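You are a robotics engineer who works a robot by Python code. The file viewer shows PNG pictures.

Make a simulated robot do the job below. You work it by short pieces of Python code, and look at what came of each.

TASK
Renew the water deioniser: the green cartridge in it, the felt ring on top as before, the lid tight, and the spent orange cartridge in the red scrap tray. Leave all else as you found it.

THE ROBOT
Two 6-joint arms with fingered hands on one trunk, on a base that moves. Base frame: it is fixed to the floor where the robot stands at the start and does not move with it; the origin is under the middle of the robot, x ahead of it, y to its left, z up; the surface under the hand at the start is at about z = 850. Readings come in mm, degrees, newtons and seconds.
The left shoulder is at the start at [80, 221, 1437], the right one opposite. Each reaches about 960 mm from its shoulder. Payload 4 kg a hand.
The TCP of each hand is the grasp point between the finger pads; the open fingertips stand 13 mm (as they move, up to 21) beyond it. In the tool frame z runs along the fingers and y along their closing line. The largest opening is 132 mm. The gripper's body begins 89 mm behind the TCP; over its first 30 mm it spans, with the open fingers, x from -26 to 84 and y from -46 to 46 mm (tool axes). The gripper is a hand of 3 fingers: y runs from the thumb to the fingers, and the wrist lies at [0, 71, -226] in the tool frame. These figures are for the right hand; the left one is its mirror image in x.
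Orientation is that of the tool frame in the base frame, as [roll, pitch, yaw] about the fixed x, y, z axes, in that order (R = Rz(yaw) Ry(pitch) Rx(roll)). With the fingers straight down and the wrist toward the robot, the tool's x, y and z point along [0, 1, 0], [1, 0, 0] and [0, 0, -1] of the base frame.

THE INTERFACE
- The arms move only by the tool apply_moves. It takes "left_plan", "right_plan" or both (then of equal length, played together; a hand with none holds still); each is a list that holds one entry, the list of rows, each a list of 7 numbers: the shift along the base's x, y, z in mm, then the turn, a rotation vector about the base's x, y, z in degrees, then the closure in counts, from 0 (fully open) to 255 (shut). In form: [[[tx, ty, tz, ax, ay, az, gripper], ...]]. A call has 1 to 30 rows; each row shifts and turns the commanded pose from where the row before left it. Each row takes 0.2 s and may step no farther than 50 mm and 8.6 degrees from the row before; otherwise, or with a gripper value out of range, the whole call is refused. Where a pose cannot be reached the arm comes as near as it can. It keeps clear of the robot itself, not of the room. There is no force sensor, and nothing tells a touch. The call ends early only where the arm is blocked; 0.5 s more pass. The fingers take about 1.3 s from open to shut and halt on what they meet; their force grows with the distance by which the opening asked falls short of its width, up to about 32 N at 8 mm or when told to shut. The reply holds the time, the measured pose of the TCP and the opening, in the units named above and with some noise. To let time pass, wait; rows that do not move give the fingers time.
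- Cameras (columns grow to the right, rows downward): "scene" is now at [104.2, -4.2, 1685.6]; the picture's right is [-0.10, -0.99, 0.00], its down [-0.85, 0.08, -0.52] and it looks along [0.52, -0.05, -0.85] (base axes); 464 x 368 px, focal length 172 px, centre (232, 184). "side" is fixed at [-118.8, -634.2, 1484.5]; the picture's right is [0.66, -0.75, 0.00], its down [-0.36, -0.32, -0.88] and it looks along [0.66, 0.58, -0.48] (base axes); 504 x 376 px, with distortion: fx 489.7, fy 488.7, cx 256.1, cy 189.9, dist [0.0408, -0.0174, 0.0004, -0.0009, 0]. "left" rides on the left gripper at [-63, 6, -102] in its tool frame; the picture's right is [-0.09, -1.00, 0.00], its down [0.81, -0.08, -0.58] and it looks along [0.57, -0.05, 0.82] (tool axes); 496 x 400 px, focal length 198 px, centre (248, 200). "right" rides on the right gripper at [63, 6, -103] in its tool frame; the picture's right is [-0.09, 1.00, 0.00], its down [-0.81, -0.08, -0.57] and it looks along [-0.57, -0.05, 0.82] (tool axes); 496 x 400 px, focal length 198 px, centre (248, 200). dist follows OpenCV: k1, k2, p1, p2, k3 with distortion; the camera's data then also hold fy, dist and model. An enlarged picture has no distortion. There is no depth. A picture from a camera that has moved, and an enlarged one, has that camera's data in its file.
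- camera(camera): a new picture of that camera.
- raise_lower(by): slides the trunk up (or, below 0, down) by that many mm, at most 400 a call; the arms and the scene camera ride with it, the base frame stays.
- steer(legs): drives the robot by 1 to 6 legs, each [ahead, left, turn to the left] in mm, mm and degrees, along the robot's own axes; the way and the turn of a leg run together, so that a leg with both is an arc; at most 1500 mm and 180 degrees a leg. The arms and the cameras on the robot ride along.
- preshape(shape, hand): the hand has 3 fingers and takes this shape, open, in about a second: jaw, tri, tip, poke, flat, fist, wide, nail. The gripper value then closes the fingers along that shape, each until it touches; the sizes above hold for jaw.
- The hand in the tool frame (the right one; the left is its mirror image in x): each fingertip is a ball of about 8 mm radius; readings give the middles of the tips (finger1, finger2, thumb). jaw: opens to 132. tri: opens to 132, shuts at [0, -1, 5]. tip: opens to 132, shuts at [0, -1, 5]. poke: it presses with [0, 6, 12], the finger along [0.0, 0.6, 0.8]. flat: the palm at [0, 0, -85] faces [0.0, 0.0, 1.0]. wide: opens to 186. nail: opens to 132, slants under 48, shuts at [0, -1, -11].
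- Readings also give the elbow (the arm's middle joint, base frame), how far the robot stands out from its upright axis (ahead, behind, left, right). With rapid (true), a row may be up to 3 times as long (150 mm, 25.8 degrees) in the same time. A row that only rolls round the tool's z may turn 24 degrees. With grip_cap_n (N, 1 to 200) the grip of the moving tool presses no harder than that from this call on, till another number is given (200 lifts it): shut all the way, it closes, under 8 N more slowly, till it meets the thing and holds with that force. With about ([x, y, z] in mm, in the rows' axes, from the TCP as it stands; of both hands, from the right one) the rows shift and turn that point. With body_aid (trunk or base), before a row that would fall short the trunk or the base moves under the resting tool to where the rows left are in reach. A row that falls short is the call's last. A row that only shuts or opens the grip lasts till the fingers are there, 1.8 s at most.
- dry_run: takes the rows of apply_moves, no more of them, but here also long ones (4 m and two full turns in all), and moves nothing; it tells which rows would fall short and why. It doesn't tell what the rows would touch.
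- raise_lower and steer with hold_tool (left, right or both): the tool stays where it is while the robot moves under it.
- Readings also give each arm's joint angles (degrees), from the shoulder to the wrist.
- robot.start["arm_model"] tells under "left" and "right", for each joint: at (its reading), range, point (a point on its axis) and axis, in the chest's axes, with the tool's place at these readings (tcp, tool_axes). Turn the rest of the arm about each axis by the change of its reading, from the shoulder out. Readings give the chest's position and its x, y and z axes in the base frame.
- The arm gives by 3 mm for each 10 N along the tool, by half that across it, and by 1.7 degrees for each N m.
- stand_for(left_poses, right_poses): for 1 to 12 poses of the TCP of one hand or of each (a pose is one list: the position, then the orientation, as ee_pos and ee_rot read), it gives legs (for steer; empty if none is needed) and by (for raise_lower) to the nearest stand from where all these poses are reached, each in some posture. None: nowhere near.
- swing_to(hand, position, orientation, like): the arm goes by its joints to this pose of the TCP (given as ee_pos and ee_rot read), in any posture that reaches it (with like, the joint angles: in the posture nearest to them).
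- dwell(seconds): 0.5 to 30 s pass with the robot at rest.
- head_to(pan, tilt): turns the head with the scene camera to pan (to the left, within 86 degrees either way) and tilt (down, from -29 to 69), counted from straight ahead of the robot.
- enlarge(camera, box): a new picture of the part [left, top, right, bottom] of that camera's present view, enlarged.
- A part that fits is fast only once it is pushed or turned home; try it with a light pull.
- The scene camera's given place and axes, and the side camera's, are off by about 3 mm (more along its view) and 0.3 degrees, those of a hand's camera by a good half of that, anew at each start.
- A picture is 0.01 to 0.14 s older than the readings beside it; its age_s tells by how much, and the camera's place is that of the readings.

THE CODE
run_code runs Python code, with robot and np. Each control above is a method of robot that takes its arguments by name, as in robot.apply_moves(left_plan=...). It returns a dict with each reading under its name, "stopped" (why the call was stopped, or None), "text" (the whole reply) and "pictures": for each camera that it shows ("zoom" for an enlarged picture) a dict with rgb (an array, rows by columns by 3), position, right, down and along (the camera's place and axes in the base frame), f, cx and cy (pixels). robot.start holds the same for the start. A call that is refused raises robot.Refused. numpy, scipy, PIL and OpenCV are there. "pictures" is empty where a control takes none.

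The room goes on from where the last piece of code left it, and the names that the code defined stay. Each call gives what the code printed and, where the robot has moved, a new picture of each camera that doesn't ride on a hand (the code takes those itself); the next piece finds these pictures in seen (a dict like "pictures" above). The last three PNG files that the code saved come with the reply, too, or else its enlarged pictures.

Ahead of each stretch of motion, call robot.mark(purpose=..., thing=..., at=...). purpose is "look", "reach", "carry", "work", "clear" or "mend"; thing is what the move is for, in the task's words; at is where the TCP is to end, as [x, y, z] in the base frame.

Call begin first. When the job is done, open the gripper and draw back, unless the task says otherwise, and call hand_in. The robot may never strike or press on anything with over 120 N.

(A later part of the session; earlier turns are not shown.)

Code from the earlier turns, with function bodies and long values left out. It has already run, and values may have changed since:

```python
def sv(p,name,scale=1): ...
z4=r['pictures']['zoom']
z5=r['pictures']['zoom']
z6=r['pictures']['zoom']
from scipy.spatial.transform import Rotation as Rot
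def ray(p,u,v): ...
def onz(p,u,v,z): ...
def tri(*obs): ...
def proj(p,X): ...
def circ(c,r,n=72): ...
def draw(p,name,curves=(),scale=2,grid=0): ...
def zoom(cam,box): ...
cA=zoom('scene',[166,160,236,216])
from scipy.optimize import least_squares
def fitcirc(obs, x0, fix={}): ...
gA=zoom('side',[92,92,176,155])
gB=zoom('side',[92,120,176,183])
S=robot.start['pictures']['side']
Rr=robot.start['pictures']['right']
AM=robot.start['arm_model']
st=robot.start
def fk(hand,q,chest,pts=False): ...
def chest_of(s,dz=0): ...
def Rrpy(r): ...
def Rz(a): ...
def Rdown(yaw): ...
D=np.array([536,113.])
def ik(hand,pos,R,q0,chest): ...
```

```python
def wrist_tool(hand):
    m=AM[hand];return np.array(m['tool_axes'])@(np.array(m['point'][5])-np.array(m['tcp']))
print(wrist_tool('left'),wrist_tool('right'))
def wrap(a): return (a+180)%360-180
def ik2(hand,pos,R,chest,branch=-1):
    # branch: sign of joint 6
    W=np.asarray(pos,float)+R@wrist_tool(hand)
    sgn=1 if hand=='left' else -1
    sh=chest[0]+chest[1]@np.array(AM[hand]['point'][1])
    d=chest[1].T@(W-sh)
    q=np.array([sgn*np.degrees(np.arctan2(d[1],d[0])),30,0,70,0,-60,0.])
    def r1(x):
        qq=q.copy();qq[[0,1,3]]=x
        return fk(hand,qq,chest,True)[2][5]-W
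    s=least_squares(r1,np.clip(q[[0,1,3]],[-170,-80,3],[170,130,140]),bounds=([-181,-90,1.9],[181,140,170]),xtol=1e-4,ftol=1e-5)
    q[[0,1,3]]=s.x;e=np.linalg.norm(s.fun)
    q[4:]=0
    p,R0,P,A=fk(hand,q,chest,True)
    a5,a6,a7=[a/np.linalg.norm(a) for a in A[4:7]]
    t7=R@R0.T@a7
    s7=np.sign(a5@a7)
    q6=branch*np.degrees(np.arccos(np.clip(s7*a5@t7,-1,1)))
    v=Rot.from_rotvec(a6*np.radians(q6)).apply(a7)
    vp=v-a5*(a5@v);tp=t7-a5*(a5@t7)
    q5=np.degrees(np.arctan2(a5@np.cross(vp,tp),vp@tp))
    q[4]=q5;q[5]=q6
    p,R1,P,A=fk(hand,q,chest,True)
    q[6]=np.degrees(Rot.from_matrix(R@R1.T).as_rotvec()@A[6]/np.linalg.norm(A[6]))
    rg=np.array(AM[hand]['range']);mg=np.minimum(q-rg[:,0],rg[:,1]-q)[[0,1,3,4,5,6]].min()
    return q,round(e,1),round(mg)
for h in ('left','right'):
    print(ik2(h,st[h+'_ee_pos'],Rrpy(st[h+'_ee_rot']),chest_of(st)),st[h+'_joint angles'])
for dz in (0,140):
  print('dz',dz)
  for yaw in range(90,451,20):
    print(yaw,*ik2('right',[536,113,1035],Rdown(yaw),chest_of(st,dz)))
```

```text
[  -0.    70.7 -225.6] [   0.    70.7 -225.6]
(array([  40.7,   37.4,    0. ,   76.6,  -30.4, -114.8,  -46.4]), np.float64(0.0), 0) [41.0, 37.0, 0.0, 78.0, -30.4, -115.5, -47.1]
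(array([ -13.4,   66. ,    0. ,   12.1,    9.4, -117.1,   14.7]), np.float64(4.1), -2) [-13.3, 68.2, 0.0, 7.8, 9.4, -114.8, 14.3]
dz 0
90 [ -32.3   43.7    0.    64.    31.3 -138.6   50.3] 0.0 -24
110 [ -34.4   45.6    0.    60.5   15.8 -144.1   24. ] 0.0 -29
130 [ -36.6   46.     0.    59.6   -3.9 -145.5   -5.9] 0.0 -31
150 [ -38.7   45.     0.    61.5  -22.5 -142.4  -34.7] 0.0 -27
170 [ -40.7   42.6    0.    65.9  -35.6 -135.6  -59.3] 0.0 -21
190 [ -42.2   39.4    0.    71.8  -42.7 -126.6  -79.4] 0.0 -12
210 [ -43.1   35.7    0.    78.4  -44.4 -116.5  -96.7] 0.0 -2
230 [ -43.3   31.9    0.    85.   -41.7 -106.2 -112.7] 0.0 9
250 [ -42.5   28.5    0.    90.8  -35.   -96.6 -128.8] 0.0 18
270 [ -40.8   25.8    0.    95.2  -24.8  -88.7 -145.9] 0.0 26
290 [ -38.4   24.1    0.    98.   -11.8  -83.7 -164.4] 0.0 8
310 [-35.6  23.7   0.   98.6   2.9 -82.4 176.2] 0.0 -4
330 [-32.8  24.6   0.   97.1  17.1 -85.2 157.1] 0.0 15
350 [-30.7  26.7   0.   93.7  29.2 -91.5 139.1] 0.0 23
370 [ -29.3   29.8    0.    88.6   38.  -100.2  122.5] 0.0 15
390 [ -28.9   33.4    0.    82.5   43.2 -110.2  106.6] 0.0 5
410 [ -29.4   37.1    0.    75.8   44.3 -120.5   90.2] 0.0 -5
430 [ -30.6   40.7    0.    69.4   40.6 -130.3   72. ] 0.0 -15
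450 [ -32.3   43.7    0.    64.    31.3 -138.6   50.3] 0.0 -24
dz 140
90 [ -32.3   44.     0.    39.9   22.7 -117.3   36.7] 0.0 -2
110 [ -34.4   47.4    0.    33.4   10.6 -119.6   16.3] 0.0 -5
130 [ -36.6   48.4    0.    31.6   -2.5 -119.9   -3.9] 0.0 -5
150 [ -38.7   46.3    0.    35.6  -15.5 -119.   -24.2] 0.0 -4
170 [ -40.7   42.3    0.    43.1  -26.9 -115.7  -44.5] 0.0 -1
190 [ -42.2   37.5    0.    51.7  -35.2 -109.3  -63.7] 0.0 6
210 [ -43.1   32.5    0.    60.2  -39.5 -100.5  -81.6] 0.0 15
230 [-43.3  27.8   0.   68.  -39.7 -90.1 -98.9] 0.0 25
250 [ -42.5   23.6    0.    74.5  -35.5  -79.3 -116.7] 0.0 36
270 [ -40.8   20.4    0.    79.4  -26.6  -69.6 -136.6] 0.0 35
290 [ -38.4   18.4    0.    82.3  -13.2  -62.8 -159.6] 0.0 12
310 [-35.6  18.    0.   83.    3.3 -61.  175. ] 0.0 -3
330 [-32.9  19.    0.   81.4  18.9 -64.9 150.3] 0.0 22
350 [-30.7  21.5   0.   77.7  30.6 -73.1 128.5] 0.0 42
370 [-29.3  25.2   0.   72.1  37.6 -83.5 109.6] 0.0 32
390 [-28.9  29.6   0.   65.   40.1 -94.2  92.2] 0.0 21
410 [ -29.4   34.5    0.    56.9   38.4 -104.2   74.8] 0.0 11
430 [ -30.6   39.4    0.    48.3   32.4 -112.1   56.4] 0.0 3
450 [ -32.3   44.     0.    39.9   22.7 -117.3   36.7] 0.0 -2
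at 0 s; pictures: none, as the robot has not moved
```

```python
def chest_sh(s,d): return (np.array(s['chest position'])+np.array(d,float),np.array(s['chest axes']).T)
for dz in (130,148):
 for dx in (0,-10,-20,-30):
  for z in (1025,):
    out=[ik2('right',[536,113,z],Rdown(yaw),chest_sh(st,[dx,0,dz])) for yaw in (70,100,125,150,180)]
    print(dz,dx,z,[(int(o[0][3]),int(o[0][5]),float(o[1])) for o in out])
# leaned tool
def Rx(a): return Rot.from_euler('x',a,degrees=True).as_matrix()
def Ry(a): return Rot.from_euler('y',a,degrees=True).as_matrix()
for lean in (-5,-10,-15):
 for dz in (100,148):
  for dx in (0,-15,-30):
    out=[ik2('right',[536,113,1025],Rdown(yaw)@Rx(lean),chest_sh(st,[dx,0,dz])) for yaw in (70,100,125,150,180)]
    print('lean',lean,dz,dx,[(int(o[0][3]),int(o[0][5]),float(o[1])) for o in out],(Rdown(90)@Rx(lean)@wrist_tool('right')))
```

```text
130 0 1025 [(48, -112, 0.0), (36, -118, 0.0), (31, -119, 0.0), (35, -119, 0.0), (47, -112, 0.0)]
130 -10 1025 [(44, -110, 0.0), (29, -115, 0.0), (22, -115, 0.0), (29, -115, 0.0), (43, -111, 0.0)]
130 -20 1025 [(39, -109, 0.0), (17, -110, 0.0), (12, -110, 4.4), (18, -110, 0.0), (39, -109, 0.0)]
130 -30 1025 [(33, -107, 0.0), (12, -107, 6.7), (12, -110, 11.8), (12, -107, 6.1), (34, -106, 0.0)]
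148 0 1025 [(43, -108, 0.0), (28, -113, 0.0), (20, -113, 0.0), (27, -113, 0.0), (42, -109, 0.0)]
148 -10 1025 [(38, -107, 0.0), (15, -107, 0.0), (12, -108, 5.2), (12, -106, 0.1), (38, -107, 0.0)]
148 -20 1025 [(32, -105, 0.0), (12, -106, 7.2), (12, -109, 12.4), (12, -106, 7.1), (33, -105, 0.0)]
148 -30 1025 [(24, -101, 0.0), (12, -106, 14.7), (12, -109, 19.7), (12, -106, 14.2), (25, -101, 0.0)]
lean -5 100 0 [(60, -116, 0.0), (54, -125, 0.0), (52, -127, 0.0), (53, -125, 0.0), (59, -116, 0.0)] [ 50.8   0.  230.9]
lean -5 100 -15 [(55, -114, 0.0), (48, -122, 0.0), (46, -125, 0.0), (48, -123, 0.0), (55, -114, 0.0)] [ 50.8   0.  230.9]
lean -5 100 -30 [(50, -112, 0.0), (42, -120, 0.0), (39, -122, 0.0), (42, -120, 0.0), (50, -112, 0.0)] [ 50.8   0.  230.9]
lean -5 148 0 [(50, -108, 0.0), (43, -116, 0.0), (40, -118, 0.0), (42, -116, 0.0), (50, -109, 0.0)] [ 50.8   0.  230.9]
lean -5 148 -15 [(44, -106, 0.0), (35, -112, 0.0), (32, -114, 0.0), (35, -112, 0.0), (44, -106, 0.0)] [ 50.8   0.  230.9]
lean -5 148 -30 [(37, -104, 0.0), (24, -107, 0.0), (16, -106, 0.0), (24, -107, 0.0), (38, -103, 0.0)] [ 50.8   0.  230.9]
lean -10 100 0 [(64, -114, 0.0), (61, -123, 0.0), (60, -126, 0.0), (61, -124, 0.0), (64, -115, 0.0)] [ 30.5   0.  234.5]
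lean -10 100 -15 [(60, -113, 0.0), (57, -122, 0.0), (56, -124, 0.0), (57, -122, 0.0), (60, -113, 0.0)] [ 30.5   0.  234.5]
lean -10 100 -30 [(56, -112, 0.0), (52, -120, 0.0), (51, -122, 0.0), (52, -120, 0.0), (56, -111, 0.0)] [ 30.5   0.  234.5]
lean -10 148 0 [(56, -107, 0.0), (52, -115, 0.0), (51, -118, 0.0), (52, -116, 0.0), (55, -108, 0.0)] [ 30.5   0.  234.5]
lean -10 148 -15 [(51, -105, 0.0), (47, -113, 0.0), (45, -115, 0.0), (47, -113, 0.0), (51, -106, 0.0)] [ 30.5   0.  234.5]
lean -10 148 -30 [(45, -103, 0.0), (40, -110, 0.0), (39, -112, 0.0), (40, -110, 0.0), (46, -103, 0.0)] [ 30.5   0.  234.5]
lean -15 100 0 [(68, -113, 0.0), (67, -122, 0.0), (67, -124, 0.0), (67, -122, 0.0), (68, -114, 0.0)] [  9.9   0.  236.2]
lean -15 100 -15 [(65, -112, 0.0), (63, -120, 0.0), (63, -123, 0.0), (63, -120, 0.0), (65, -112, 0.0)] [  9.9   0.  236.2]
lean -15 100 -30 [(60, -111, 0.0), (59, -119, 0.0), (59, -121, 0.0), (59, -118, 0.0), (60, -110, 0.0)] [  9.9   0.  236.2]
lean -15 148 0 [(60, -106, 0.0), (59, -114, 0.0), (59, -116, 0.0), (59, -114, 0.0), (60, -106, 0.0)] [  9.9   0.  236.2]
lean -15 148 -15 [(56, -104, 0.0), (55, -112, 0.0), (54, -114, 0.0), (55, -112, 0.0), (56, -104, 0.0)] [  9.9   0.  236.2]
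lean -15 148 -30 [(51, -103, 0.0), (50, -110, 0.0), (50, -112, 0.0), (50, -110, 0.0), (51, -102, 0.0)] [  9.9   0.  236.2]
at 0 s; pictures: none, as the robot has not moved
```

```python
from scipy.spatial.transform import Slerp
from scipy.ndimage import gaussian_filter1d
cur=dict(robot.start); G={'left':0,'right':0}
def pose(h,s=None):
    s=s or cur; return np.array(s[h+'_ee_pos'],float),Rrpy(s[h+'_ee_rot'])
def dense(p0,R0,g0,wps,smooth=20,vl=40,va=7.0):
    # wps: list of (pos,R,grip); returns dense samples with cost s (in rows at full speed)
    P=[np.array(p0,float)];Q=[Rot.from_matrix(R0)];Gs=[g0]
    for p,R,g in wps:
        p=P[-1].copy() if p is None else np.array(p,float); r=Q[-1] if R is None else Rot.from_matrix(R); g=Gs[-1] if g is None else g
        pa,ra,ga=P[-1],Q[-1],Gs[-1]
        rv=(r*ra.inv()).as_rotvec()
        c=max(np.linalg.norm(p-pa)/40,np.degrees(np.linalg.norm(rv))/7,0.05)
        n=max(2,int(np.ceil(c*40)))
        for k in range(1,n+1):
            P.append(pa+(p-pa)*k/n);Q.append(Rot.from_rotvec(rv*k/n)*ra);Gs.append(ga+(g-ga)*k/n)
    P=np.array(P);q=np.array([x.as_quat() for x in Q])
    for i in range(1,len(q)):
        if q[i]@q[i-1]<0:q[i]*=-1
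    if smooth and len(wps)>1:
        def sm(A):
            m=min(len(A)-1,int(4*smooth))
            B=np.r_[2*A[0]-A[m:0:-1],A,2*A[-1]-A[-2:-m-2:-1]]
            return gaussian_filter1d(B,min(smooth,m/4),axis=0,mode='nearest')[m:m+len(A)]
        P=sm(P);q=sm(q)
    Q=Rot.from_quat(q)
    ds=np.maximum(np.maximum(np.linalg.norm(np.diff(P,axis=0),axis=1)/vl,np.degrees((Q[1:]*Q[:-1].inv()).magnitude())/va),1e-6)
    return P,Q,np.array(Gs),np.r_[0,np.cumsum(ds)]
def prof(n,ei=True,eo=True):
    w=np.ones(n);k=min(3,n//2)
    for i in range(k):
        f=(i+1)/(k+1)
        if ei:w[i]=min(w[i],f)
        if eo:w[n-1-i]=min(w[n-1-i],f)
    return w
def nrows(S,ei=True,eo=True):
    n=1
    while prof(n,ei,eo).sum()<S:n+=1
    return n
def sample(d,n,ei=True,eo=True):
    P,Q,Gs,s=d;w=prof(n,ei,eo);t=np.r_[0,np.cumsum(w)]/w.sum()*s[-1];t=np.clip(t,0,s[-1])
    Pn=np.stack([np.interp(t,s,P[:,i]) for i in range(3)],1);Qn=Slerp(s,Q)(t);gn=np.interp(t,s,Gs)
    rows=[[*map(float,Pn[i+1]-Pn[i]),*map(float,np.degrees((Qn[i+1]*Qn[i].inv()).as_rotvec())),int(round(gn[i+1]))] for i in range(n)]
    return rows,Pn,Qn
def plan(left=None,right=None,vl=40,va=7.0,smooth=20,ei=True,eo=True,s=None,nmin=1):
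    ds={h:dense(*pose(h,s),G[h],w,smooth,vl,va) for h,w in (('left',left),('right',right)) if w}
    n=max([nrows(d[3][-1],ei,eo) for d in ds.values()]+[nmin])
    return {h:sample(d,n,ei,eo) for h,d in ds.items()}
def check(pl,chest=None,every=2):
    chest=chest or chest_of(cur)
    for h,(rows,Pn,Qn) in pl.items():
        print(h,len(rows),'rows')
        for i in sorted(set(list(range(0,len(Pn),every))+[len(Pn)-1])):
            R=Qn[i].as_matrix();q,e,mg=ik2(h,Pn[i],R,chest)
            print('  ',i,Pn[i],'W',Pn[i]+R@wrist_tool(h),q,e,mg)
def show(r,hs=('left','right')):
    print('t',r['time'],'stopped',r['stopped'],'trunk',r.get('trunk travel left (down, up)'))
    for h in hs: print(' ',h,r[h+'_ee_pos'],r[h+'_ee_rot'],'open',r[h+'_opening'],'q',r[h+'_joint angles'])
def run(pl,**kw):
    global cur
    n=len(next(iter(pl.values()))[0])
    for a in range(0,n,30):
        args={h+'_plan':[v[0][a:a+30]] for h,v in pl.items()}
        r=robot.apply_moves(**args,**kw);cur=r
        for h,v in pl.items():G[h]=v[0][a:a+30][-1][6]
        if r['stopped']: print(r['text']);break
    show(r,pl.keys());return r
def dry(pl):
    n=len(next(iter(pl.values()))[0])
    r=robot.dry_run(**{h+'_plan':[v[0][:30]] for h,v in pl.items()});print(r['text'])
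def Rside(psi,pitch=0):  # left hand, camera up
    z=np.array([np.cos(np.radians(psi))*np.cos(np.radians(pitch)),np.sin(np.radians(psi))*np.cos(np.radians(pitch)),-np.sin(np.radians(pitch))]);y=np.array([-np.sin(np.radians(psi)),np.cos(np.radians(psi)),0]);return np.stack([np.cross(y,z),y,z],1)
s2=dict(cur)
for h in ('left','right'): s2[h+'_ee_pos']=np.array(cur[h+'_ee_pos'])+[0,0,149]
pl=plan(left=[([480,130,1150],Rside(10,10),0),([475,102,1060],Rside(10,0),0)],right=[([600,0,1160],Rdown(25),0),([536,113,1150],Rdown(-42),0)],s=s2)
check(pl,chest_of(cur,149))
print(ik2('left',[536,113,945],Rside(10),chest_of(cur,149)))
```

```text
left 23 rows
   0 [ 532.4  686.4 1195.8] W [ 523.2  603.7 1417.1] [  40.7   37.4    0.    76.6  -30.4 -114.8  -46.4] 0.0 0
   2 [ 530.2  663.  1193.9] W [ 512.9  593.3 1419.1] [  40.6   35.2    0.    80.9  -26.  -118.6  -43.4] 0.0 -4
   4 [ 525.1  608.4 1189.4] W [ 486.1  568.  1419. ] [  40.4   29.8    0.    90.3  -14.3 -125.9  -33.8] 0.0 -11
   6 [ 519.2  546.  1184.2] W [ 452.   536.6 1410.7] [  40.2   22.9    0.   100.2    1.6 -130.2  -19.2] 0.0 -15
   8 [ 513.3  483.6 1179.1] W [ 415.7  500.6 1393.8] [  39.7   14.8    0.   109.2   18.2 -129.    -3.1] 0.0 -14
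   10 [ 507.4  421.2 1174. ] W [ 378.9  458.6 1368.8] [  38.4    5.4    0.   117.1   32.  -121.8   10.5] 0.0 -7
   12 [ 501.5  358.8 1168.8] W [ 343.4  409.5 1337.1] [  35.5   -5.1    0.   123.1   41.7 -109.3   19.6] 0.0 6
   14 [ 495.7  296.4 1163.7] W [ 310.8  352.5 1300. ] [ 29.5 -16.1   0.  126.6  48.5 -91.4  24.6] 0.0 20
   16 [ 489.8  234.  1158.6] W [ 282.7  287.2 1259.3] [ 18.  -25.8   0.  126.6  54.5 -67.3  27.2] 0.0 20
   18 [ 483.9  171.6 1153.4] W [ 260.2  214.  1217.1] [ -2.3 -31.2   0.  122.6  60.9 -35.7  29.1] 0.0 24
   20 [ 478.1  119.5 1115.7] W [ 245.   150.3 1140.2] [-23.2 -29.    0.  108.4 130.   -9.1 -37. ] 0.0 34
   22 [ 475.5  104.9 1069.3] W [ 241.1  135.3 1073.4] [-28.  -24.8   0.   93.9 174.2 -20.2 -84. ] 0.0 -10
   23 [ 475.  102. 1060.] W [ 240.5  132.4 1060. ] [-28.9 -23.7   0.   90.8 177.2 -23.  -87.4] 0.0 -13
right 23 rows
   0 [ 678.8  -61.9 1134.6] W [ 749.5  -61.  1360.2] [ -13.4   66.     0.    12.1    9.4 -117.1   14.7] 4.1 -2
   2 [ 672.8  -57.2 1136.5] W [ 743.3  -62.4 1362.2] [ -13.4   61.4    0.    21.7   13.4 -121.    21.3] 0.0 -6
   4 [ 658.8  -46.2 1141. ] W [ 726.8  -65.6 1366.7] [ -13.4   53.     0.    39.1   23.1 -125.9   37.9] 0.0 -11
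   6 [ 642.8  -33.6 1146.2] W [ 704.4  -68.2 1371.9] [ -13.7   46.8    0.    51.8   32.6 -125.3   56.2] 0.0 -10
   8 [ 626.8  -21.1 1151.4] W [ 678.8  -68.9 1377. ] [ -14.2   41.6    0.    62.4   39.2 -121.6   72.9] 0.0 -7
   10 [ 610.8   -8.5 1156.5] W [ 650.4  -67.1 1382.1] [ -15.    36.8    0.    71.8   42.6 -116.2   88. ] 0.0 -1
   12 [ 596.     7.3 1159.3] W [ 621.1  -58.8 1384.9] [ -16.6   32.6    0.    79.5   42.8 -109.3  101.6] 0.0 6
   14 [ 583.3   29.5 1157.4] W [ 592.6  -40.7 1383. ] [ -19.3   29.2    0.    84.9   39.9 -101.1  114.3] 0.0 14
   16 [ 570.7   51.7 1155.4] W [ 563.7  -18.7 1381. ] [-22.6  26.2   0.   89.4  34.5 -93.2 127.3] 0.0 22
   18 [ 558.1   74.  1153.5] W [ 535.2    7.1 1379.1] [-26.5  23.9   0.   92.7  26.9 -86.2 141. ] 0.0 29
   20 [ 545.5   96.3 1151.5] W [ 507.9   36.3 1377.1] [-30.9  22.4   0.   94.8  17.2 -80.8 155.9] 0.0 16
   22 [ 537.6  110.2 1150.2] W [ 491.8   56.3 1375.9] [-33.8  21.9   0.   95.3  10.3 -78.5 165.7] 0.0 6
   23 [ 536.  113. 1150.] W [ 488.7   60.4 1375.6] [-34.4  21.8   0.   95.3   8.9 -78.1 167.7] 0.0 4
(array([-19.3,  -3.3,   0. ,  49.1, 164.9, -45.1, -79.2]), np.float64(0.0), -1)
at 0 s; pictures: none, as the robot has not moved
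```

```python
def jpath(h,p1,R1,g1=None,s=None,chest=None,n=6,branch=-1,lift=0,g0=None):
    s=s or cur;chest=chest or chest_of(s)
    p0,R0=pose(h,s)
    q0=ik2(h,p0,R0,chest,branch)[0];q1=ik2(h,p1,R1,chest,branch)[0]
    e0=p0-fk(h,q0,chest)[0];g0=G[h] if g0 is None else g0; g1=g0 if g1 is None else g1
    w=[]
    for k in range(1,n):
        t=k/n;p,R=fk(h,q0+(q1-q0)*t,chest);R=Rot.from_matrix(R).as_matrix()
        w.append((p+e0*(1-t)+[0,0,lift*np.sin(np.pi*t)],R,g0+(g1-g0)*t))
    return w+[(np.array(p1,float),R1,g1)]
ch=chest_of(cur,149)
for a in [([500,112,1130],Rside(0,15)),([490,112,1080],Rside(0,8)),([490,110,1020],Rside(2,5)),([515,111,970],Rside(4,2)),([536,113,945],Rside(5,0))]:
    print(a[0],*ik2('left',*a,ch))
wl=jpath('left',[490,125,1130],Rside(0,12),s=s2,chest=ch,lift=15)
wr=jpath('right',[536,113,1150],Rdown(-42),s=s2,chest=ch)
pl=plan(left=wl,right=wr,s=s2);check(pl,ch)
```

```text
[500, 112, 1130] [-10.8 -26.7   0.  115.3  70.2 -31.6  26.1] 0.0 32
[490, 112, 1080] [-11.7 -26.    0.  101.6 103.5 -29.3 -13.6] 0.0 40
[490, 110, 1020] [-14.8 -21.3   0.   85.3 130.9 -31.5 -43.9] 0.0 33
[515, 111, 970] [-15.1 -11.7   0.   65.2 146.3 -40.  -62.3] 0.0 18
[536, 113, 945] [-14.3  -3.7   0.   49.6 151.5 -47.8 -70. ] 0.0 12
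left 26 rows
   0 [ 532.4  686.4 1195.8] W [ 523.2  603.7 1417.1] [  40.7   37.4    0.    76.6  -30.4 -114.8  -46.4] 0.0 0
   2 [ 548.4  664.5 1186.1] W [ 524.1  586.1 1407.9] [  39.4   35.3    0.    78.9  -26.8 -113.6  -44.6] 0.0 1
   4 [ 585.9  613.3 1163.6] W [ 526.6  546.8 1382.6] [  36.    30.6    0.    82.5  -19.  -109.   -40.3] 0.0 6
   6 [ 625.   551.5 1140.5] W [ 528.   503.3 1350.6] [  32.1   25.6    0.    85.   -10.4 -102.1  -35.6] 0.0 13
   8 [ 648.7  479.3 1128.4] W [ 518.5  457.4 1324.5] [ 28.3  19.9   0.   89.4  -0.7 -96.6 -30. ] 0.0 18
   10 [ 665.8  405.1 1119.9] W [ 506.8  411.  1294.8] [ 23.9  14.3   0.   92.4   8.7 -89.  -24.4] 0.0 26
   12 [ 664.4  328.4 1121. ] W [ 483.1  363.7 1268.6] [ 19.4   7.6   0.   96.8  19.4 -81.6 -17.8] 0.0 33
   14 [ 651.8  263.4 1125.3] W [ 455.6  321.2 1244. ] [ 14.9   1.3   0.  100.2  29.5 -73.4 -11.6] 0.0 42
   16 [ 629.1  211.4 1132.3] W [ 423.4  284.  1223.5] [ 10.3  -4.9   0.  103.5  39.2 -65.2  -5.7] 0.0 44
   18 [ 599.9  176.1 1136.7] W [ 388.6  255.2 1207.4] [  6.2 -10.8   0.  106.5  48.5 -57.7   0. ] 0.0 41
   20 [ 567.8  149.4 1139.7] W [ 352.2  229.8 1194. ] [  1.8 -16.5   0.  109.1  57.9 -49.6   4.9] 0.0 38
   22 [ 533.5  136.  1136.6] W [ 315.2  212.8 1184.9] [ -2.1 -22.1   0.  111.7  66.7 -42.6  10.1] 0.0 35
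   24 [ 503.1  128.3 1132. ] W [ 283.   200.9 1179.2] [ -5.8 -26.7   0.  113.7  75.2 -36.2  13.5] 0.0 33
   26 [ 490.  125. 1130.] W [ 269.3  195.7 1176.9] [ -7.7 -28.7   0.  114.5  79.6 -33.1  14.2] 0.0 33
right 26 rows
   0 [ 678.8  -61.9 1134.6] W [ 749.5  -61.  1360.2] [ -13.4   66.     0.    12.1    9.4 -117.1   14.7] 4.1 -2
   2 [ 683.7  -60.1 1131.8] W [ 745.3  -54.9 1360.1] [ -13.9   65.9    0.    12.1    9.7 -114.4   19.4] 1.6 1
   4 [ 695.1  -56.  1125.4] W [ 736.3  -38.4 1357.5] [ -15.5   61.7    0.    20.3   10.  -112.5   31.1] 0.0 2
   6 [ 703.9  -50.3 1120.1] W [ 724.9  -18.6 1353.4] [ -17.4   58.3    0.    26.4    9.7 -108.6   44.1] 0.0 6
   8 [ 704.3  -42.5 1119. ] W [ 708.7   -1.7 1351.9] [ -19.2   53.7    0.    35.2    9.9 -106.    57.6] 0.0 9
   10 [ 699.4  -32.9 1119. ] W [ 691.    14.8 1350.4] [ -21.    50.1    0.    42.     9.7 -102.4   70.9] 0.0 13
   12 [ 687.2  -20.8 1120.1] W [ 669.4   28.5 1350.6] [-22.9  46.    0.   49.8   9.8 -99.2  84.3] 0.0 16
   14 [ 670.3   -5.9 1121.3] W [ 646.1   40.4 1351.9] [-24.7  42.2   0.   56.9   9.7 -95.8  97.8] 0.0 19
   16 [ 649.    11.6 1122.7] W [ 619.7   49.8 1354.2] [-26.6  38.3   0.   64.4   9.6 -92.4 111.2] 0.0 23
   18 [ 624.7   32.4 1125.4] W [ 592.    56.4 1358.4] [-28.4  34.5   0.   71.7   9.7 -89.2 124.6] 0.0 26
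   20 [ 598.6   55.2 1129.1] W [ 561.7   60.6 1362.6] [-30.2  30.5   0.   79.1   9.5 -85.7 137.9] 0.0 29
   22 [ 571.    80.4 1137.2] W [ 531.    61.1 1369.4] [-31.9  26.8   0.   86.4   9.8 -82.7 151. ] 0.0 21
   24 [ 546.5  103.2 1146.2] W [ 502.1   60.3 1374.4] [-33.6  23.4   0.   92.7   9.5 -79.6 162.6] 0.0 9
   26 [ 536.  113. 1150.] W [ 488.7   60.4 1375.6] [-34.4  21.8   0.   95.3   8.9 -78.1 167.7] 0.0 4
at 0 s; pictures: none, as the robot has not moved
```

```python
robot.mark(purpose='reach',thing='deioniser tube (left hand) and lid (right hand)',at=[536,113,945])
cur=robot.raise_lower(by=149); show(cur); print(cur['chest position'],cur['chest axes'])
wl=jpath('left',[485,125,1125],Rside(0,13),lift=15)[:-1]+[([470,114,1110],Rside(0,13),0),([470,111,1050],Rside(1,7),0)]
wr=jpath('right',[590,30,1150],Rdown(-25),g1=30)
pl=plan(left=wl,right=wr,vl=44,va=7.5);check(pl,every=4);dry(pl)
```

```text
t 2.6 stopped None trunk [-839.0, 1.0]
  left [533.0, 687.2, 1194.9] [159.2, -20.1, 93.5] open 132.0 q [41.1, 37.1, 0.0, 78.0, -30.4, -115.5, -47.2]
  right [680.0, -61.5, 1134.3] [-179.9, 0.2, 90.1] open 131.9 q [-13.3, 68.2, 0.0, 7.9, 9.4, -114.9, 14.3]
[6.7, 1.8, 1585.6] [[1.0, 0.0, -0.0037], [0.0, 1.0, -0.0016], [0.0037, 0.0016, 1.0]]
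left 25 rows
   0 [ 533.   687.2 1194.9] W [ 523.9  605.4 1416.5] [  41.    37.6    0.    76.5  -30.3 -114.8  -46.9] 0.0 0
   4 [ 592.3  605.7 1158.2] W [ 527.9  541.7 1376.5] [  35.7   29.9    0.    82.8  -17.7 -108.1  -40. ] 0.0 7
   8 [ 656.7  452.9 1121.2] W [ 515.7  440.2 1310.5] [ 26.9  17.7   0.   90.5   2.5 -93.7 -28. ] 0.0 21
   12 [ 658.6  288.3 1118.3] W [ 468.   336.1 1249.6] [ 16.7   3.6   0.   98.7  24.9 -76.4 -14.1] 0.0 39
   16 [ 605.   183.4 1130.5] W [ 395.2  260.2 1208. ] [  7.2 -10.    0.  106.   45.8 -59.5  -0.9] 0.0 41
   20 [ 526.6  133.  1126.2] W [ 309.1  209.4 1178.4] [ -2.8 -23.2   0.  111.6  66.2 -41.8   9.6] 0.0 35
   24 [ 470.   111.5 1060.7] W [ 245.7  179.  1092.4] [-14.1 -28.1   0.   99.6 113.3 -27.6 -23.7] 0.0 38
   25 [ 470.  111. 1050.] W [ 244.9  177.7 1077.5] [-14.6 -27.1   0.   96.3 119.6 -28.4 -30.8] 0.0 39
right 25 rows
   0 [ 680.   -61.5 1134.3] W [ 751.1  -60.6 1359.8] [ -13.5   66.1    0.    12.1    9.5 -117.2   14.8] 3.6 -2
   4 [ 697.5  -60.1 1125. ] W [ 743.4  -53.  1356.8] [ -14.3   63.     0.    17.7   11.7 -112.1   28.7] 0.0 3
   8 [ 711.1  -55.9 1117.1] W [ 724.6  -40.4 1352.6] [ -15.7   54.4    0.    34.4   14.8 -107.5   51.7] 0.0 8
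   12 [ 702.6  -46.6 1116.7] W [ 695.6  -31.6 1352.5] [ -17.2   46.6    0.    49.2   17.9 -101.9   74.8] 0.0 13
   16 [ 674.9  -28.8 1121.1] W [ 656.7  -27.6 1356.8] [-18.6  38.9   0.   63.9  20.9 -96.1  98. ] 0.0 19
   20 [ 633.4   -0.9 1132. ] W [ 608.9  -28.9 1365.5] [-20.   31.2   0.   78.7  24.  -90.4 121.2] 0.0 25
   24 [ 593.1   27.8 1148.7] W [ 563.9  -33.8 1375.1] [-21.2  25.    0.   90.6  26.4 -85.7 140. ] 0.0 29
   25 [ 590.   30. 1150.] W [ 560.1  -34.1 1375.6] [-21.4  24.4   0.   91.5  26.4 -85.2 141.5] 0.0 30
every row is in reach
left fingertips at the last pose, as now bent (base frame): [[473.0, 184.0, 1064.0], [470.0, 183.0, 1040.0], [474.0, 35.0, 1052.0]]
right fingertips at the last pose, as now bent (base frame): [[565.0, -44.0, 1147.0], [544.0, -34.0, 1147.0], [618.0, 96.0, 1148.0]]
at 3 s; pictures: scene, side
```

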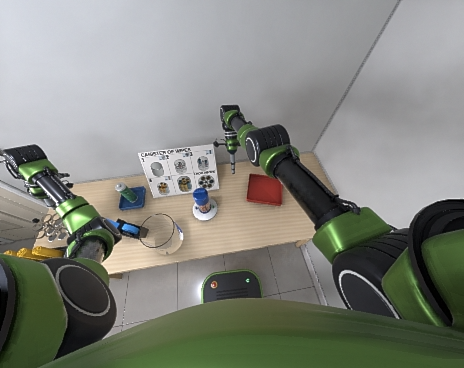

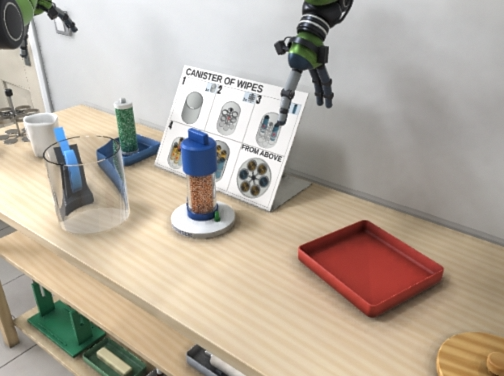

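```python
TZ=853.
def handballs(h,g):
    o=max(0,132*(1-g/255))/2+8; m=1 if h=='right' else -1
    B=[]
    for x,sg in ((12,1),(-12,1),(0,-1)):
        B+=[([x,sg*o,5],9),([x,sg*(0.75*o+14),-25],13),([x,sg*(0.45*o+22),-55],15),([x,sg*32,-88],16)]
    B+=[([0,0,-125],42),([0,25,-165],42),([0,71,-226],68),([63*m,6,-103],24)]
    return np.array([b[0] for b in B],float),np.array([b[1] for b in B],float)
OBS={'deion':([536,113],40,1084),'glass':([377,319],82,1035),'green':([644.5,553],26,1036)}
def dcyl(P,c,r,zt):
    dr=np.hypot(P[:,0]-c[0],P[:,1]-c[1])-r;dz=P[:,2]-zt
    return np.where((dr>0)&(dz>0),np.hypot(dr,dz),np.maximum(dr,dz))
s0=np.array([643,434,858.]);s1=np.array([673,21,858.]);s2_=np.array([800,448,1110.])
SIGN=np.array([s0+(s1-s0)*a+(s2_-s0)*b for a in np.linspace(0,1,42) for b in np.linspace(0,1,30)])
def clear(pl):
    W={}
    for h,(rows,Pn,Qn) in pl.items():
        best={};W[h]=[]
        for i in range(len(Pn)):
            g=G[h] if i==0 else rows[i-1][6]
            B,r=handballs(h,g);P=Pn[i]+Qn[i].apply(B);W[h].append((P,r))
            d={k:(dcyl(P,*v)-r).min() for k,v in OBS.items()}
            d['table']=(P[:,2]-r-TZ).min();d['sign']=(np.linalg.norm(P[:,None]-SIGN[None],axis=2).min(1)-r).min()
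            for k,v in d.items():
                if k not in best or v<best[k][0]:best[k]=(round(float(v)),i)
        print(h,best)
    n=len(next(iter(W.values())))
    for h in ('left','right'):
        if h not in W:
            B,r=handballs(h,G[h]);p,R=pose(h);W[h]=[(p+B@R.T,r)]*n
    d=[(np.linalg.norm(a[0][:,None]-b[0][None],axis=2)-a[1][:,None]-b[1][None]).min() for a,b in zip(W['left'],W['right'])]
    print('hands',round(min(d)),int(np.argmin(d)))
clear(pl)
```

```text
left {'deion': (-12, 16), 'glass': (51, 25), 'green': (45, 7), 'table': (157, 25), 'sign': (102, 10)}
right {'deion': (67, 25), 'glass': (265, 25), 'green': (442, 25), 'table': (224, 12), 'sign': (103, 2)}
hands 79 18
at 3 s; pictures: none, as the robot has not moved
```

```python
w0=jpath('left',[485,125,1125],Rside(0,13),lift=15)
ps=[[590,600,1175],[605,480,1165],[570,360,1165],[510,260,1165],[465,180,1150]]
wl=[(np.array(p,float),w[1],0) for p,w in zip(ps,w0[:5])]+[([455,120,1110],Rside(0,13),0),([465,111,1050],Rside(1,7),0)]
pl=plan(left=wl,right=wr,vl=44,va=7.5);check({'left':pl['left']},every=3);clear(pl);dry(pl)
```

```text
left 24 rows
   0 [ 533.   687.2 1194.9] W [ 523.9  605.4 1416.5] [  41.    37.6    0.    76.5  -30.3 -114.8  -46.9] 0.0 0
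   3 [ 561.7  643.3 1184.9] W [ 510.4  574.4 1405.1] [  39.5   32.3    0.    83.8  -20.8 -112.   -44.9] 0.0 3
   6 [ 597.7  538.7 1169.9] W [ 473.1  512.2 1369.1] [  36.7   20.4    0.    96.6   -0.7 -105.   -38.2] 0.0 10
   9 [ 588.   421.7 1165. ] W [ 415.3  445.2 1324.8] [ 34.    5.8   0.  108.8  19.4 -97.3 -28.5] 0.0 18
   12 [ 545.3  318.8 1165. ] W [ 347.4  379.1 1279.4] [ 30.8  -9.9   0.  117.9  37.3 -87.1 -19.2] 0.0 28
   15 [ 497.2  237.2 1160.7] W [ 287.1  314.4 1236.8] [ 24.6 -24.    0.  121.9  53.  -73.6 -11. ] 0.0 25
   18 [ 464.3  173.5 1145.1] W [ 247.8  251.8 1198.6] [ 10.7 -32.8   0.  120.5  67.5 -54.7  -1.7] 0.0 26
   21 [ 456.5  125.1 1110.3] W [ 236.6  196.5 1159.8] [ -8.8 -33.4   0.  114.2  84.6 -31.8   5.6] 0.0 33
   24 [ 465.  111. 1050.] W [ 239.9  177.7 1077.5] [-15.1 -27.8   0.   96.6 120.6 -28.2 -31.8] 0.0 38
left {'deion': (33, 16), 'glass': (55, 24), 'green': (87, 7), 'table': (157, 24), 'sign': (184, 7)}
right {'deion': (67, 24), 'glass': (265, 24), 'green': (442, 24), 'table': (224, 11), 'sign': (103, 2)}
hands 120 23
left hand would fall short: row 16, 17, 18, 19, 20, 21, 22, 23, 24 (row 16: the arm would meet the robot's body; short by 22.0 mm and 6.0 degrees; another posture of the arm reaches the last pose; with body_aid the robot looks for a place from which the rows are in reach)
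left fingertips at the last pose, as now bent (base frame): [[469.0, 184.0, 1064.0], [466.0, 184.0, 1040.0], [469.0, 35.0, 1052.0]]
right fingertips at the last pose, as now bent (base frame): [[565.0, -44.0, 1147.0], [544.0, -34.0, 1147.0], [618.0, 96.0, 1148.0]]
at 3 s; pictures: scene, side
```

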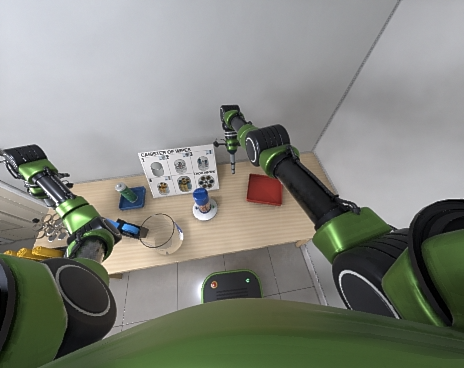

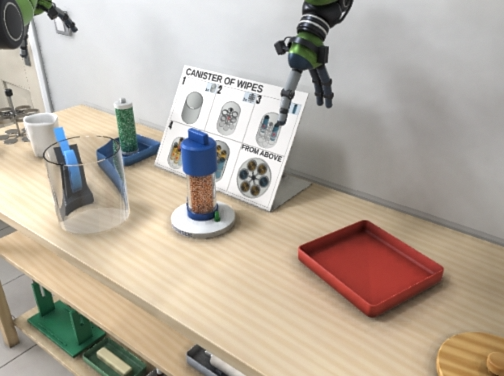

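```python
ps=[[590,600,1178],[625,475,1172],[620,345,1178],[585,235,1182],[535,160,1172]]
wl=[(np.array(p,float),w[1],0) for p,w in zip(ps,w0[:5])]+[([485,118,1120],Rside(0,13),0),([475,111,1050],Rside(1,7),0)]
pl=plan(left=wl,right=wr,vl=44,va=7.5);check({'left':pl['left']},every=3);clear(pl);dry(pl)
```

```text
left 24 rows
   0 [ 533.   687.2 1194.9] W [ 523.9  605.4 1416.5] [  41.    37.6    0.    76.5  -30.3 -114.8  -46.9] 0.0 0
   3 [ 562.1  642.7 1186.3] W [ 510.2  574.  1406.5] [  39.5   32.3    0.    84.   -20.7 -112.1  -44.9] 0.0 3
   6 [ 608.4  534.2 1174.8] W [ 482.8  508.5 1373.5] [  35.7   21.5    0.    95.8   -0.6 -105.1  -37.2] 0.0 10
   9 [ 622.5  408.9 1175.1] W [ 448.9  433.5 1333.7] [ 30.1   9.5   0.  105.8  18.6 -96.6 -24.8] 0.0 18
   12 [ 604.4  296.1 1179.8] W [ 405.9  357.4 1292.6] [ 22.9  -3.    0.  113.4  34.8 -84.4 -11.3] 0.0 31
   15 [ 568.6  210.5 1178.7] W [ 358.2  287.9 1253.5] [ 13.7 -14.5   0.  117.5  48.1 -68.6   1.1] 0.0 29
   18 [ 526.8  153.3 1163.2] W [ 310.   231.2 1216.2] [  2.7 -23.6   0.  118.1  60.6 -50.3  11.2] 0.0 29
   21 [ 485.7  118.8 1112.8] W [ 265.2  189.4 1160.5] [ -9.6 -29.    0.  112.1  82.6 -30.9   9.7] 0.0 35
   24 [ 475.  111. 1050.] W [ 249.9  177.7 1077.5] [-14.2 -26.5   0.   95.9 118.6 -28.6 -29.9] 0.0 40
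left {'deion': (37, 15), 'glass': (48, 24), 'green': (85, 7), 'table': (157, 24), 'sign': (165, 9)}
right {'deion': (67, 24), 'glass': (265, 24), 'green': (442, 24), 'table': (224, 11), 'sign': (103, 2)}
hands 104 18
every row is in reach
left fingertips at the last pose, as now bent (base frame): [[478.0, 184.0, 1064.0], [475.0, 184.0, 1040.0], [478.0, 35.0, 1052.0]]
right fingertips at the last pose, as now bent (base frame): [[565.0, -44.0, 1147.0], [544.0, -34.0, 1147.0], [618.0, 96.0, 1148.0]]
at 3 s; pictures: scene, side
```

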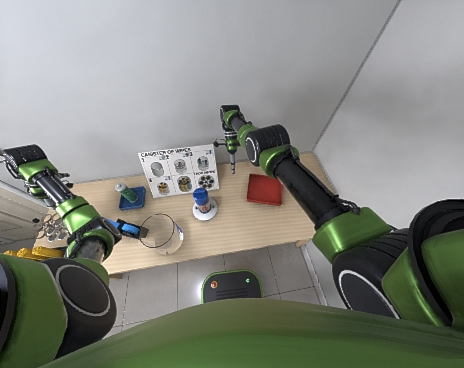

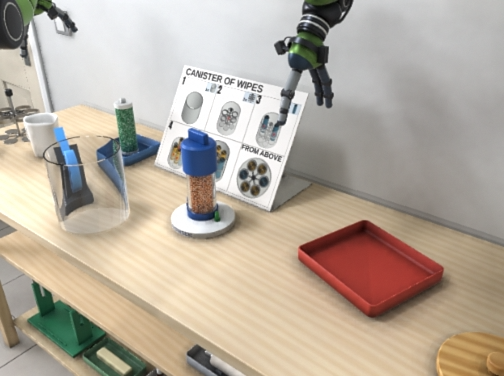

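```python
run(pl)
def cam(c): return robot.camera(camera=c)['pictures'][c]
L1=cam('left');R1=cam('right')
def model(c=D): return [circ([*c,1061],33),circ([*c,1056],39.7),circ([*c,996.4],39.7),circ([*c,894.8],37),circ([*c,871.3],74.2)]
draw(L1,'a.png',model());draw(R1,'b.png',model())
```

```text
t 8.9 stopped None trunk [-839.0, 1.0]
  left [473.0, 109.9, 1053.4] [-178.8, 82.6, -177.8] open 132.0 q [-14.9, -26.9, 0.0, 97.0, 118.2, -27.8, -28.8]
  right [585.6, 27.9, 1151.4] [179.8, -0.1, -24.8] open 115.4 q [-21.3, 23.9, 0.0, 93.0, 26.3, -86.1, 141.6]
at 9 s; pictures: scene, side, a.png, b.png
```

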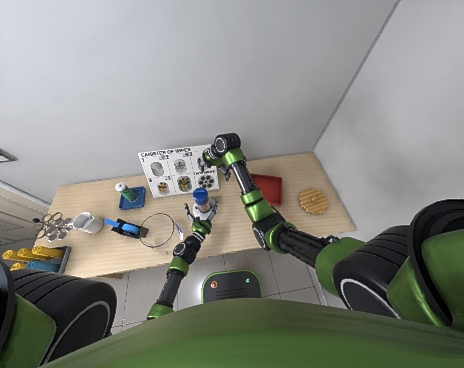

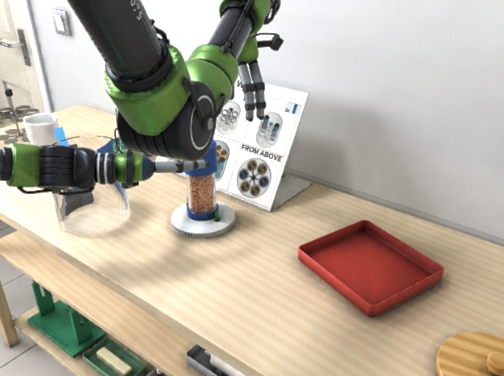

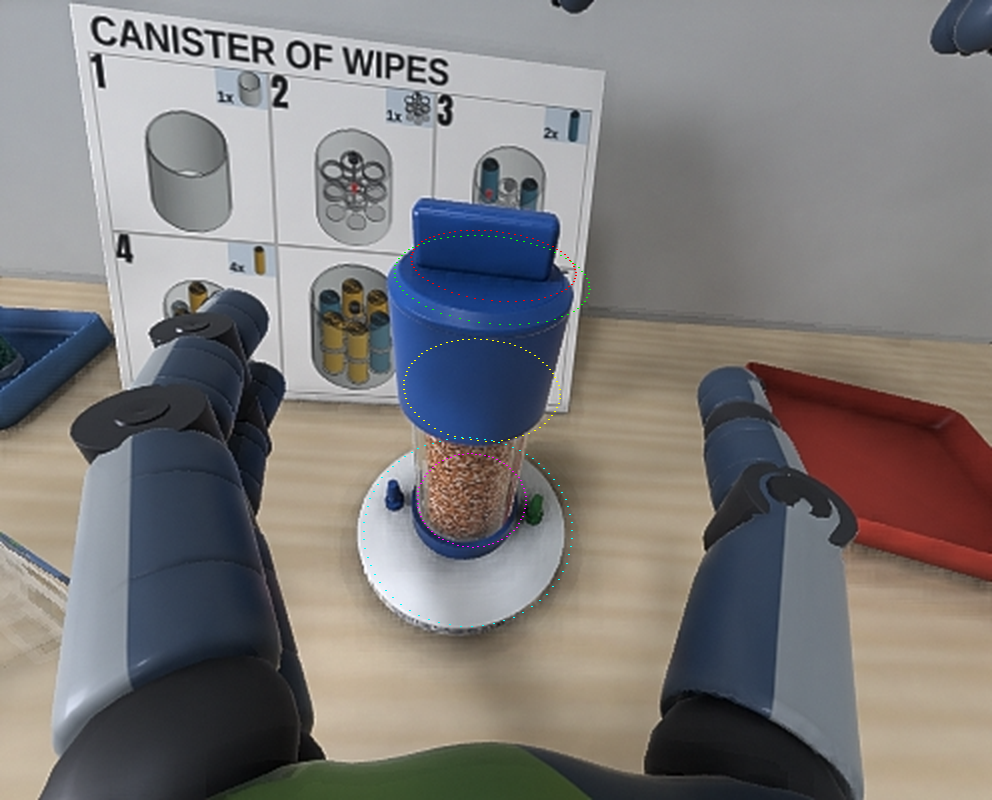

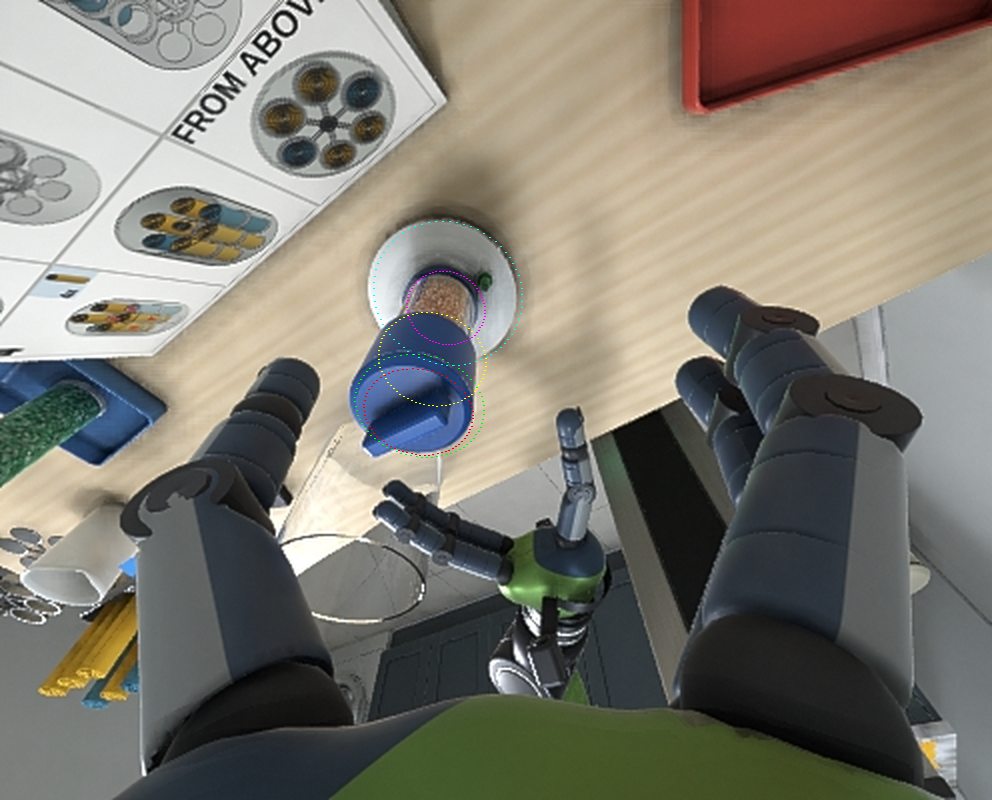

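```python
Lz=zoom('left',[165,90,320,215]);Rz1=zoom('right',[140,105,300,234]);Lz2=zoom('left',[155,200,310,325])
draw(Lz,'a.png');draw(Rz1,'b.png');draw(Lz2,'c.png')
print(cur['text'])
```

```text
time: 8.9
left_ee_pos: [473.0, 109.9, 1053.4]
left_ee_rot: [-178.8, 82.6, -177.8]
left_opening: 132.0
left_shape: jaw
left_fingertips: [[-11.9, 74.4, 4.6], [12.1, 73.9, 4.5], [0.3, -75.4, 3.8]]
left_joint angles: [-14.9, -26.9, 0.0, 97.0, 118.2, -27.8, -28.8]
left_elbow: [-52.2, 256.8, 1233.5]
right_ee_pos: [585.6, 27.9, 1151.4]
right_ee_rot: [179.8, -0.1, -24.8]
right_opening: 115.4
right_shape: jaw
right_fingertips: [[12.5, 65.9, 5.7], [-11.6, 65.7, 4.7], [0.1, -67.6, 4.1]]
right_joint angles: [-21.3, 23.9, 0.0, 93.0, 26.3, -86.1, 141.6]
right_elbow: [253.6, -151.2, 1261.6]
left joints allow a turn about the tool's z of: [20.0, -30.0]
right joints allow a turn about the tool's z of: [30.0, -60.0]
trunk travel left (down, up): [-839.0, 1.0]
robot x, y, heading: [-0.9, 1.0, -0.0]
stands out: [668.0, 290.0, 319.0, 313.0]
chest position: [1.6, 0.8, 1584.7]
chest axes: [[1.0, 0.0, -0.0016], [0.0, 1.0, -0.0005], [0.0016, 0.0005, 1.0]]
head pan, tilt: [-5.8, 58.3]
at 9 s; pictures: a.png, b.png, c.png
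```

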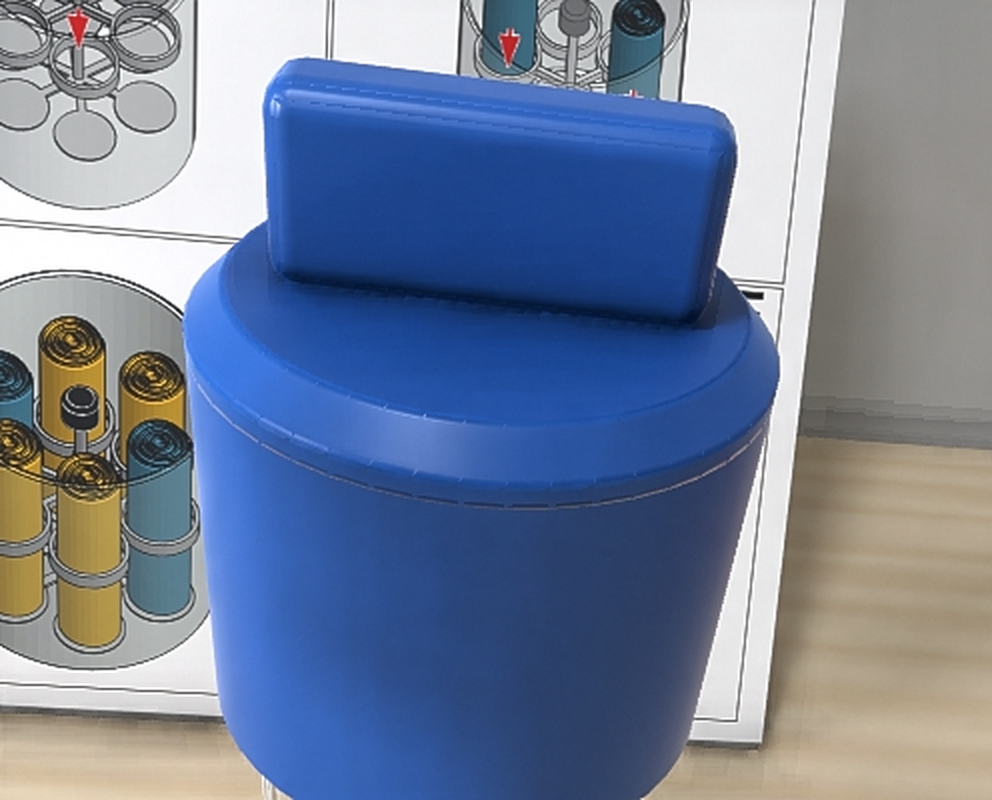

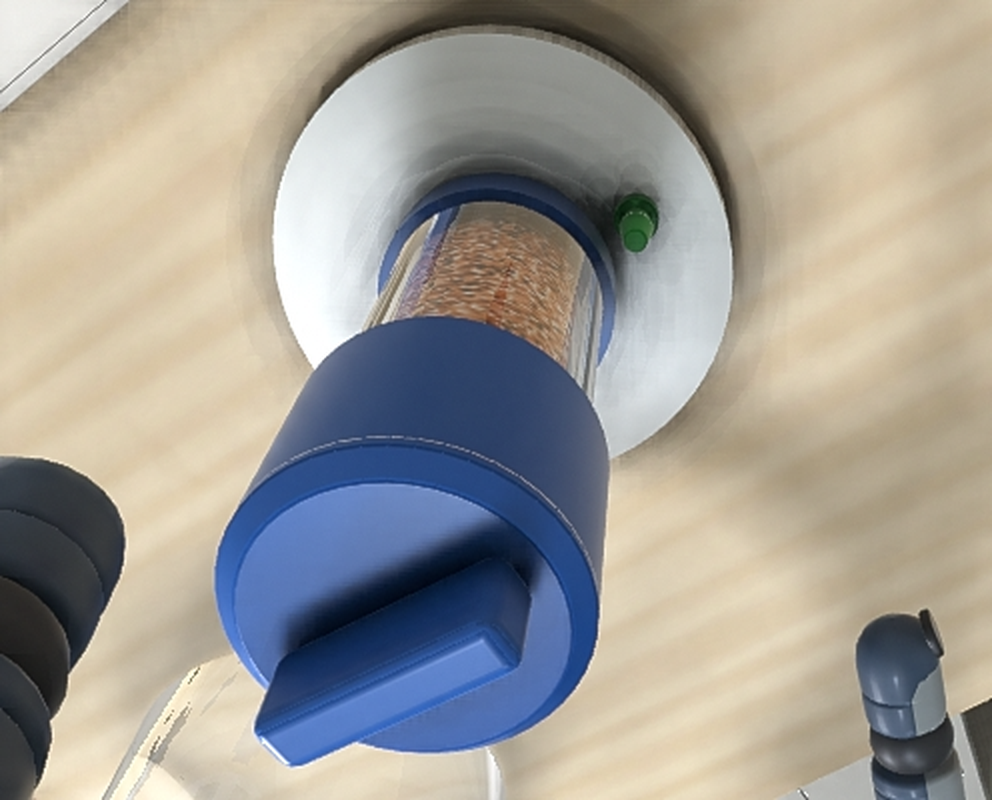

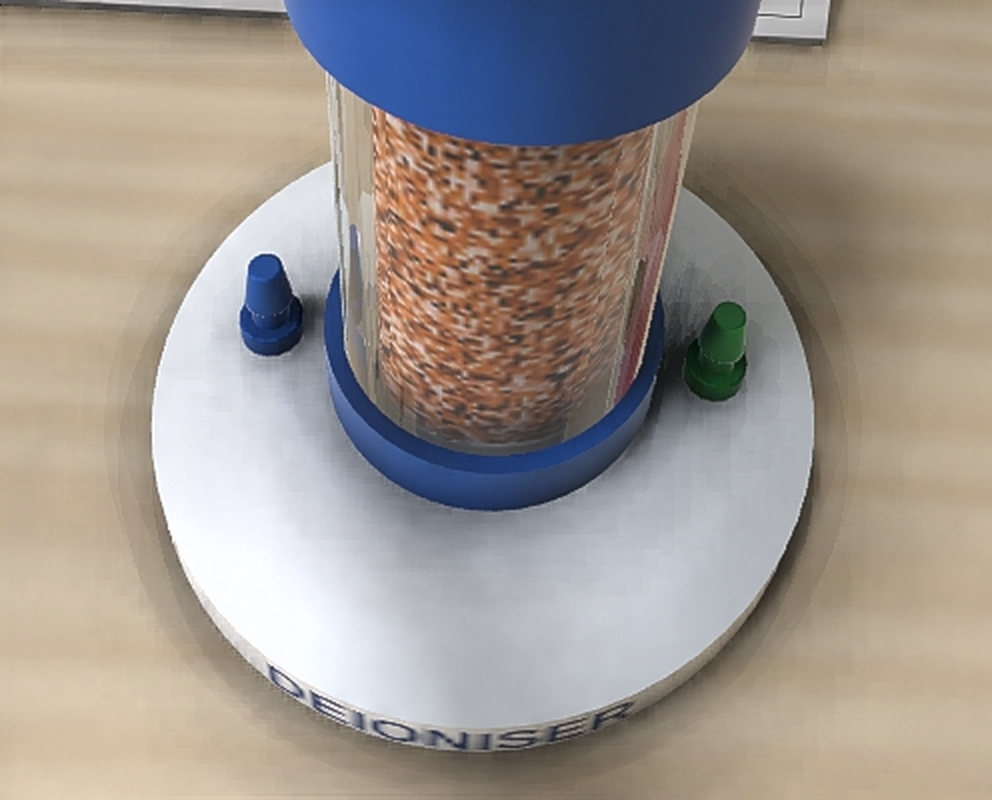

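```python
print('lid top',fitcirc([(Lz,[(220,287),(300,385),(500,426),(700,393),(751,325),(400,416),(620,417)]),(Rz1,[(235,590),(380,482),(480,507),(571,635),(300,502),(530,718),(550,573)])],[536,113,1060,33]))
print('lid shoulder',fitcirc([(Lz,[(200,398),(320,473),(500,506),(650,493),(750,445)]),(Rz1,[(380,436),(290,459),(480,457),(560,512)])],[536,113,1056,39]))
print('lid bottom',fitcirc([(Lz2,[(330,74),(430,130),(530,145),(640,131),(720,84)]),(Rz1,[(440,317),(360,335),(520,337),(590,400),(315,372)])],[536,113,996,39]))
print('base top',fitcirc([(Lz2,[(152,430),(330,162),(814,425),(685,187),(470,727),(250,640),(700,650)]),(Rz1,[(273,230),(312,368),(480,32),(615,455),(728,290),(350,75)])],[536,113,871,74]))
print('collar top',fitcirc([(Lz2,[(326,325),(400,448),(500,473),(600,445),(663,330)]),(Rz1,[(490,188),(400,235),(570,215),(612,290)])],[536,113,895,37]))
print('barb',tri((Lz2,730/2,314/2),(Rz1,636/2,241/2)))
```

```text
lid top (array([ 537.3,  118.6, 1055.4,   33.7]), array([-1. ,  0.4, -0.2,  0.9,  1.8,  0.3,  0. ,  0.6,  0. , -0.7, -0.8,  0.1, -0.1, -1.5]))
lid shoulder (array([ 537.3,  118.1, 1048.7,   39.3]), array([-0.3, -0.2, -0.1,  0.4,  0.7,  0.3,  0.5, -0.6, -0.8]))
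lid bottom (array([537.3, 117.9, 990.9,  39.1]), array([-0.5, -0.1, -0. ,  0.6,  0.6, -0. ,  0.2, -0.3, -0.8,  0.4]))
base top (array([538.6, 118.3, 865. ,  75. ]), array([-0.6, -0.8,  0.8,  0.4,  0.5, -0.3,  0.5,  0. ,  1.1, -0.4, -0.1, -1.4,  0.3]))
collar top (array([537.8, 117.7, 888. ,  36.4]), array([ 0.1, -0.1, -0.1,  0.7,  0.4, -0. , -0.1,  0.1, -1. ]))
barb (array([536.6,  68.1, 897.7]), [0.5, 0.5])
at 9 s; pictures: none, as the robot has not moved
```

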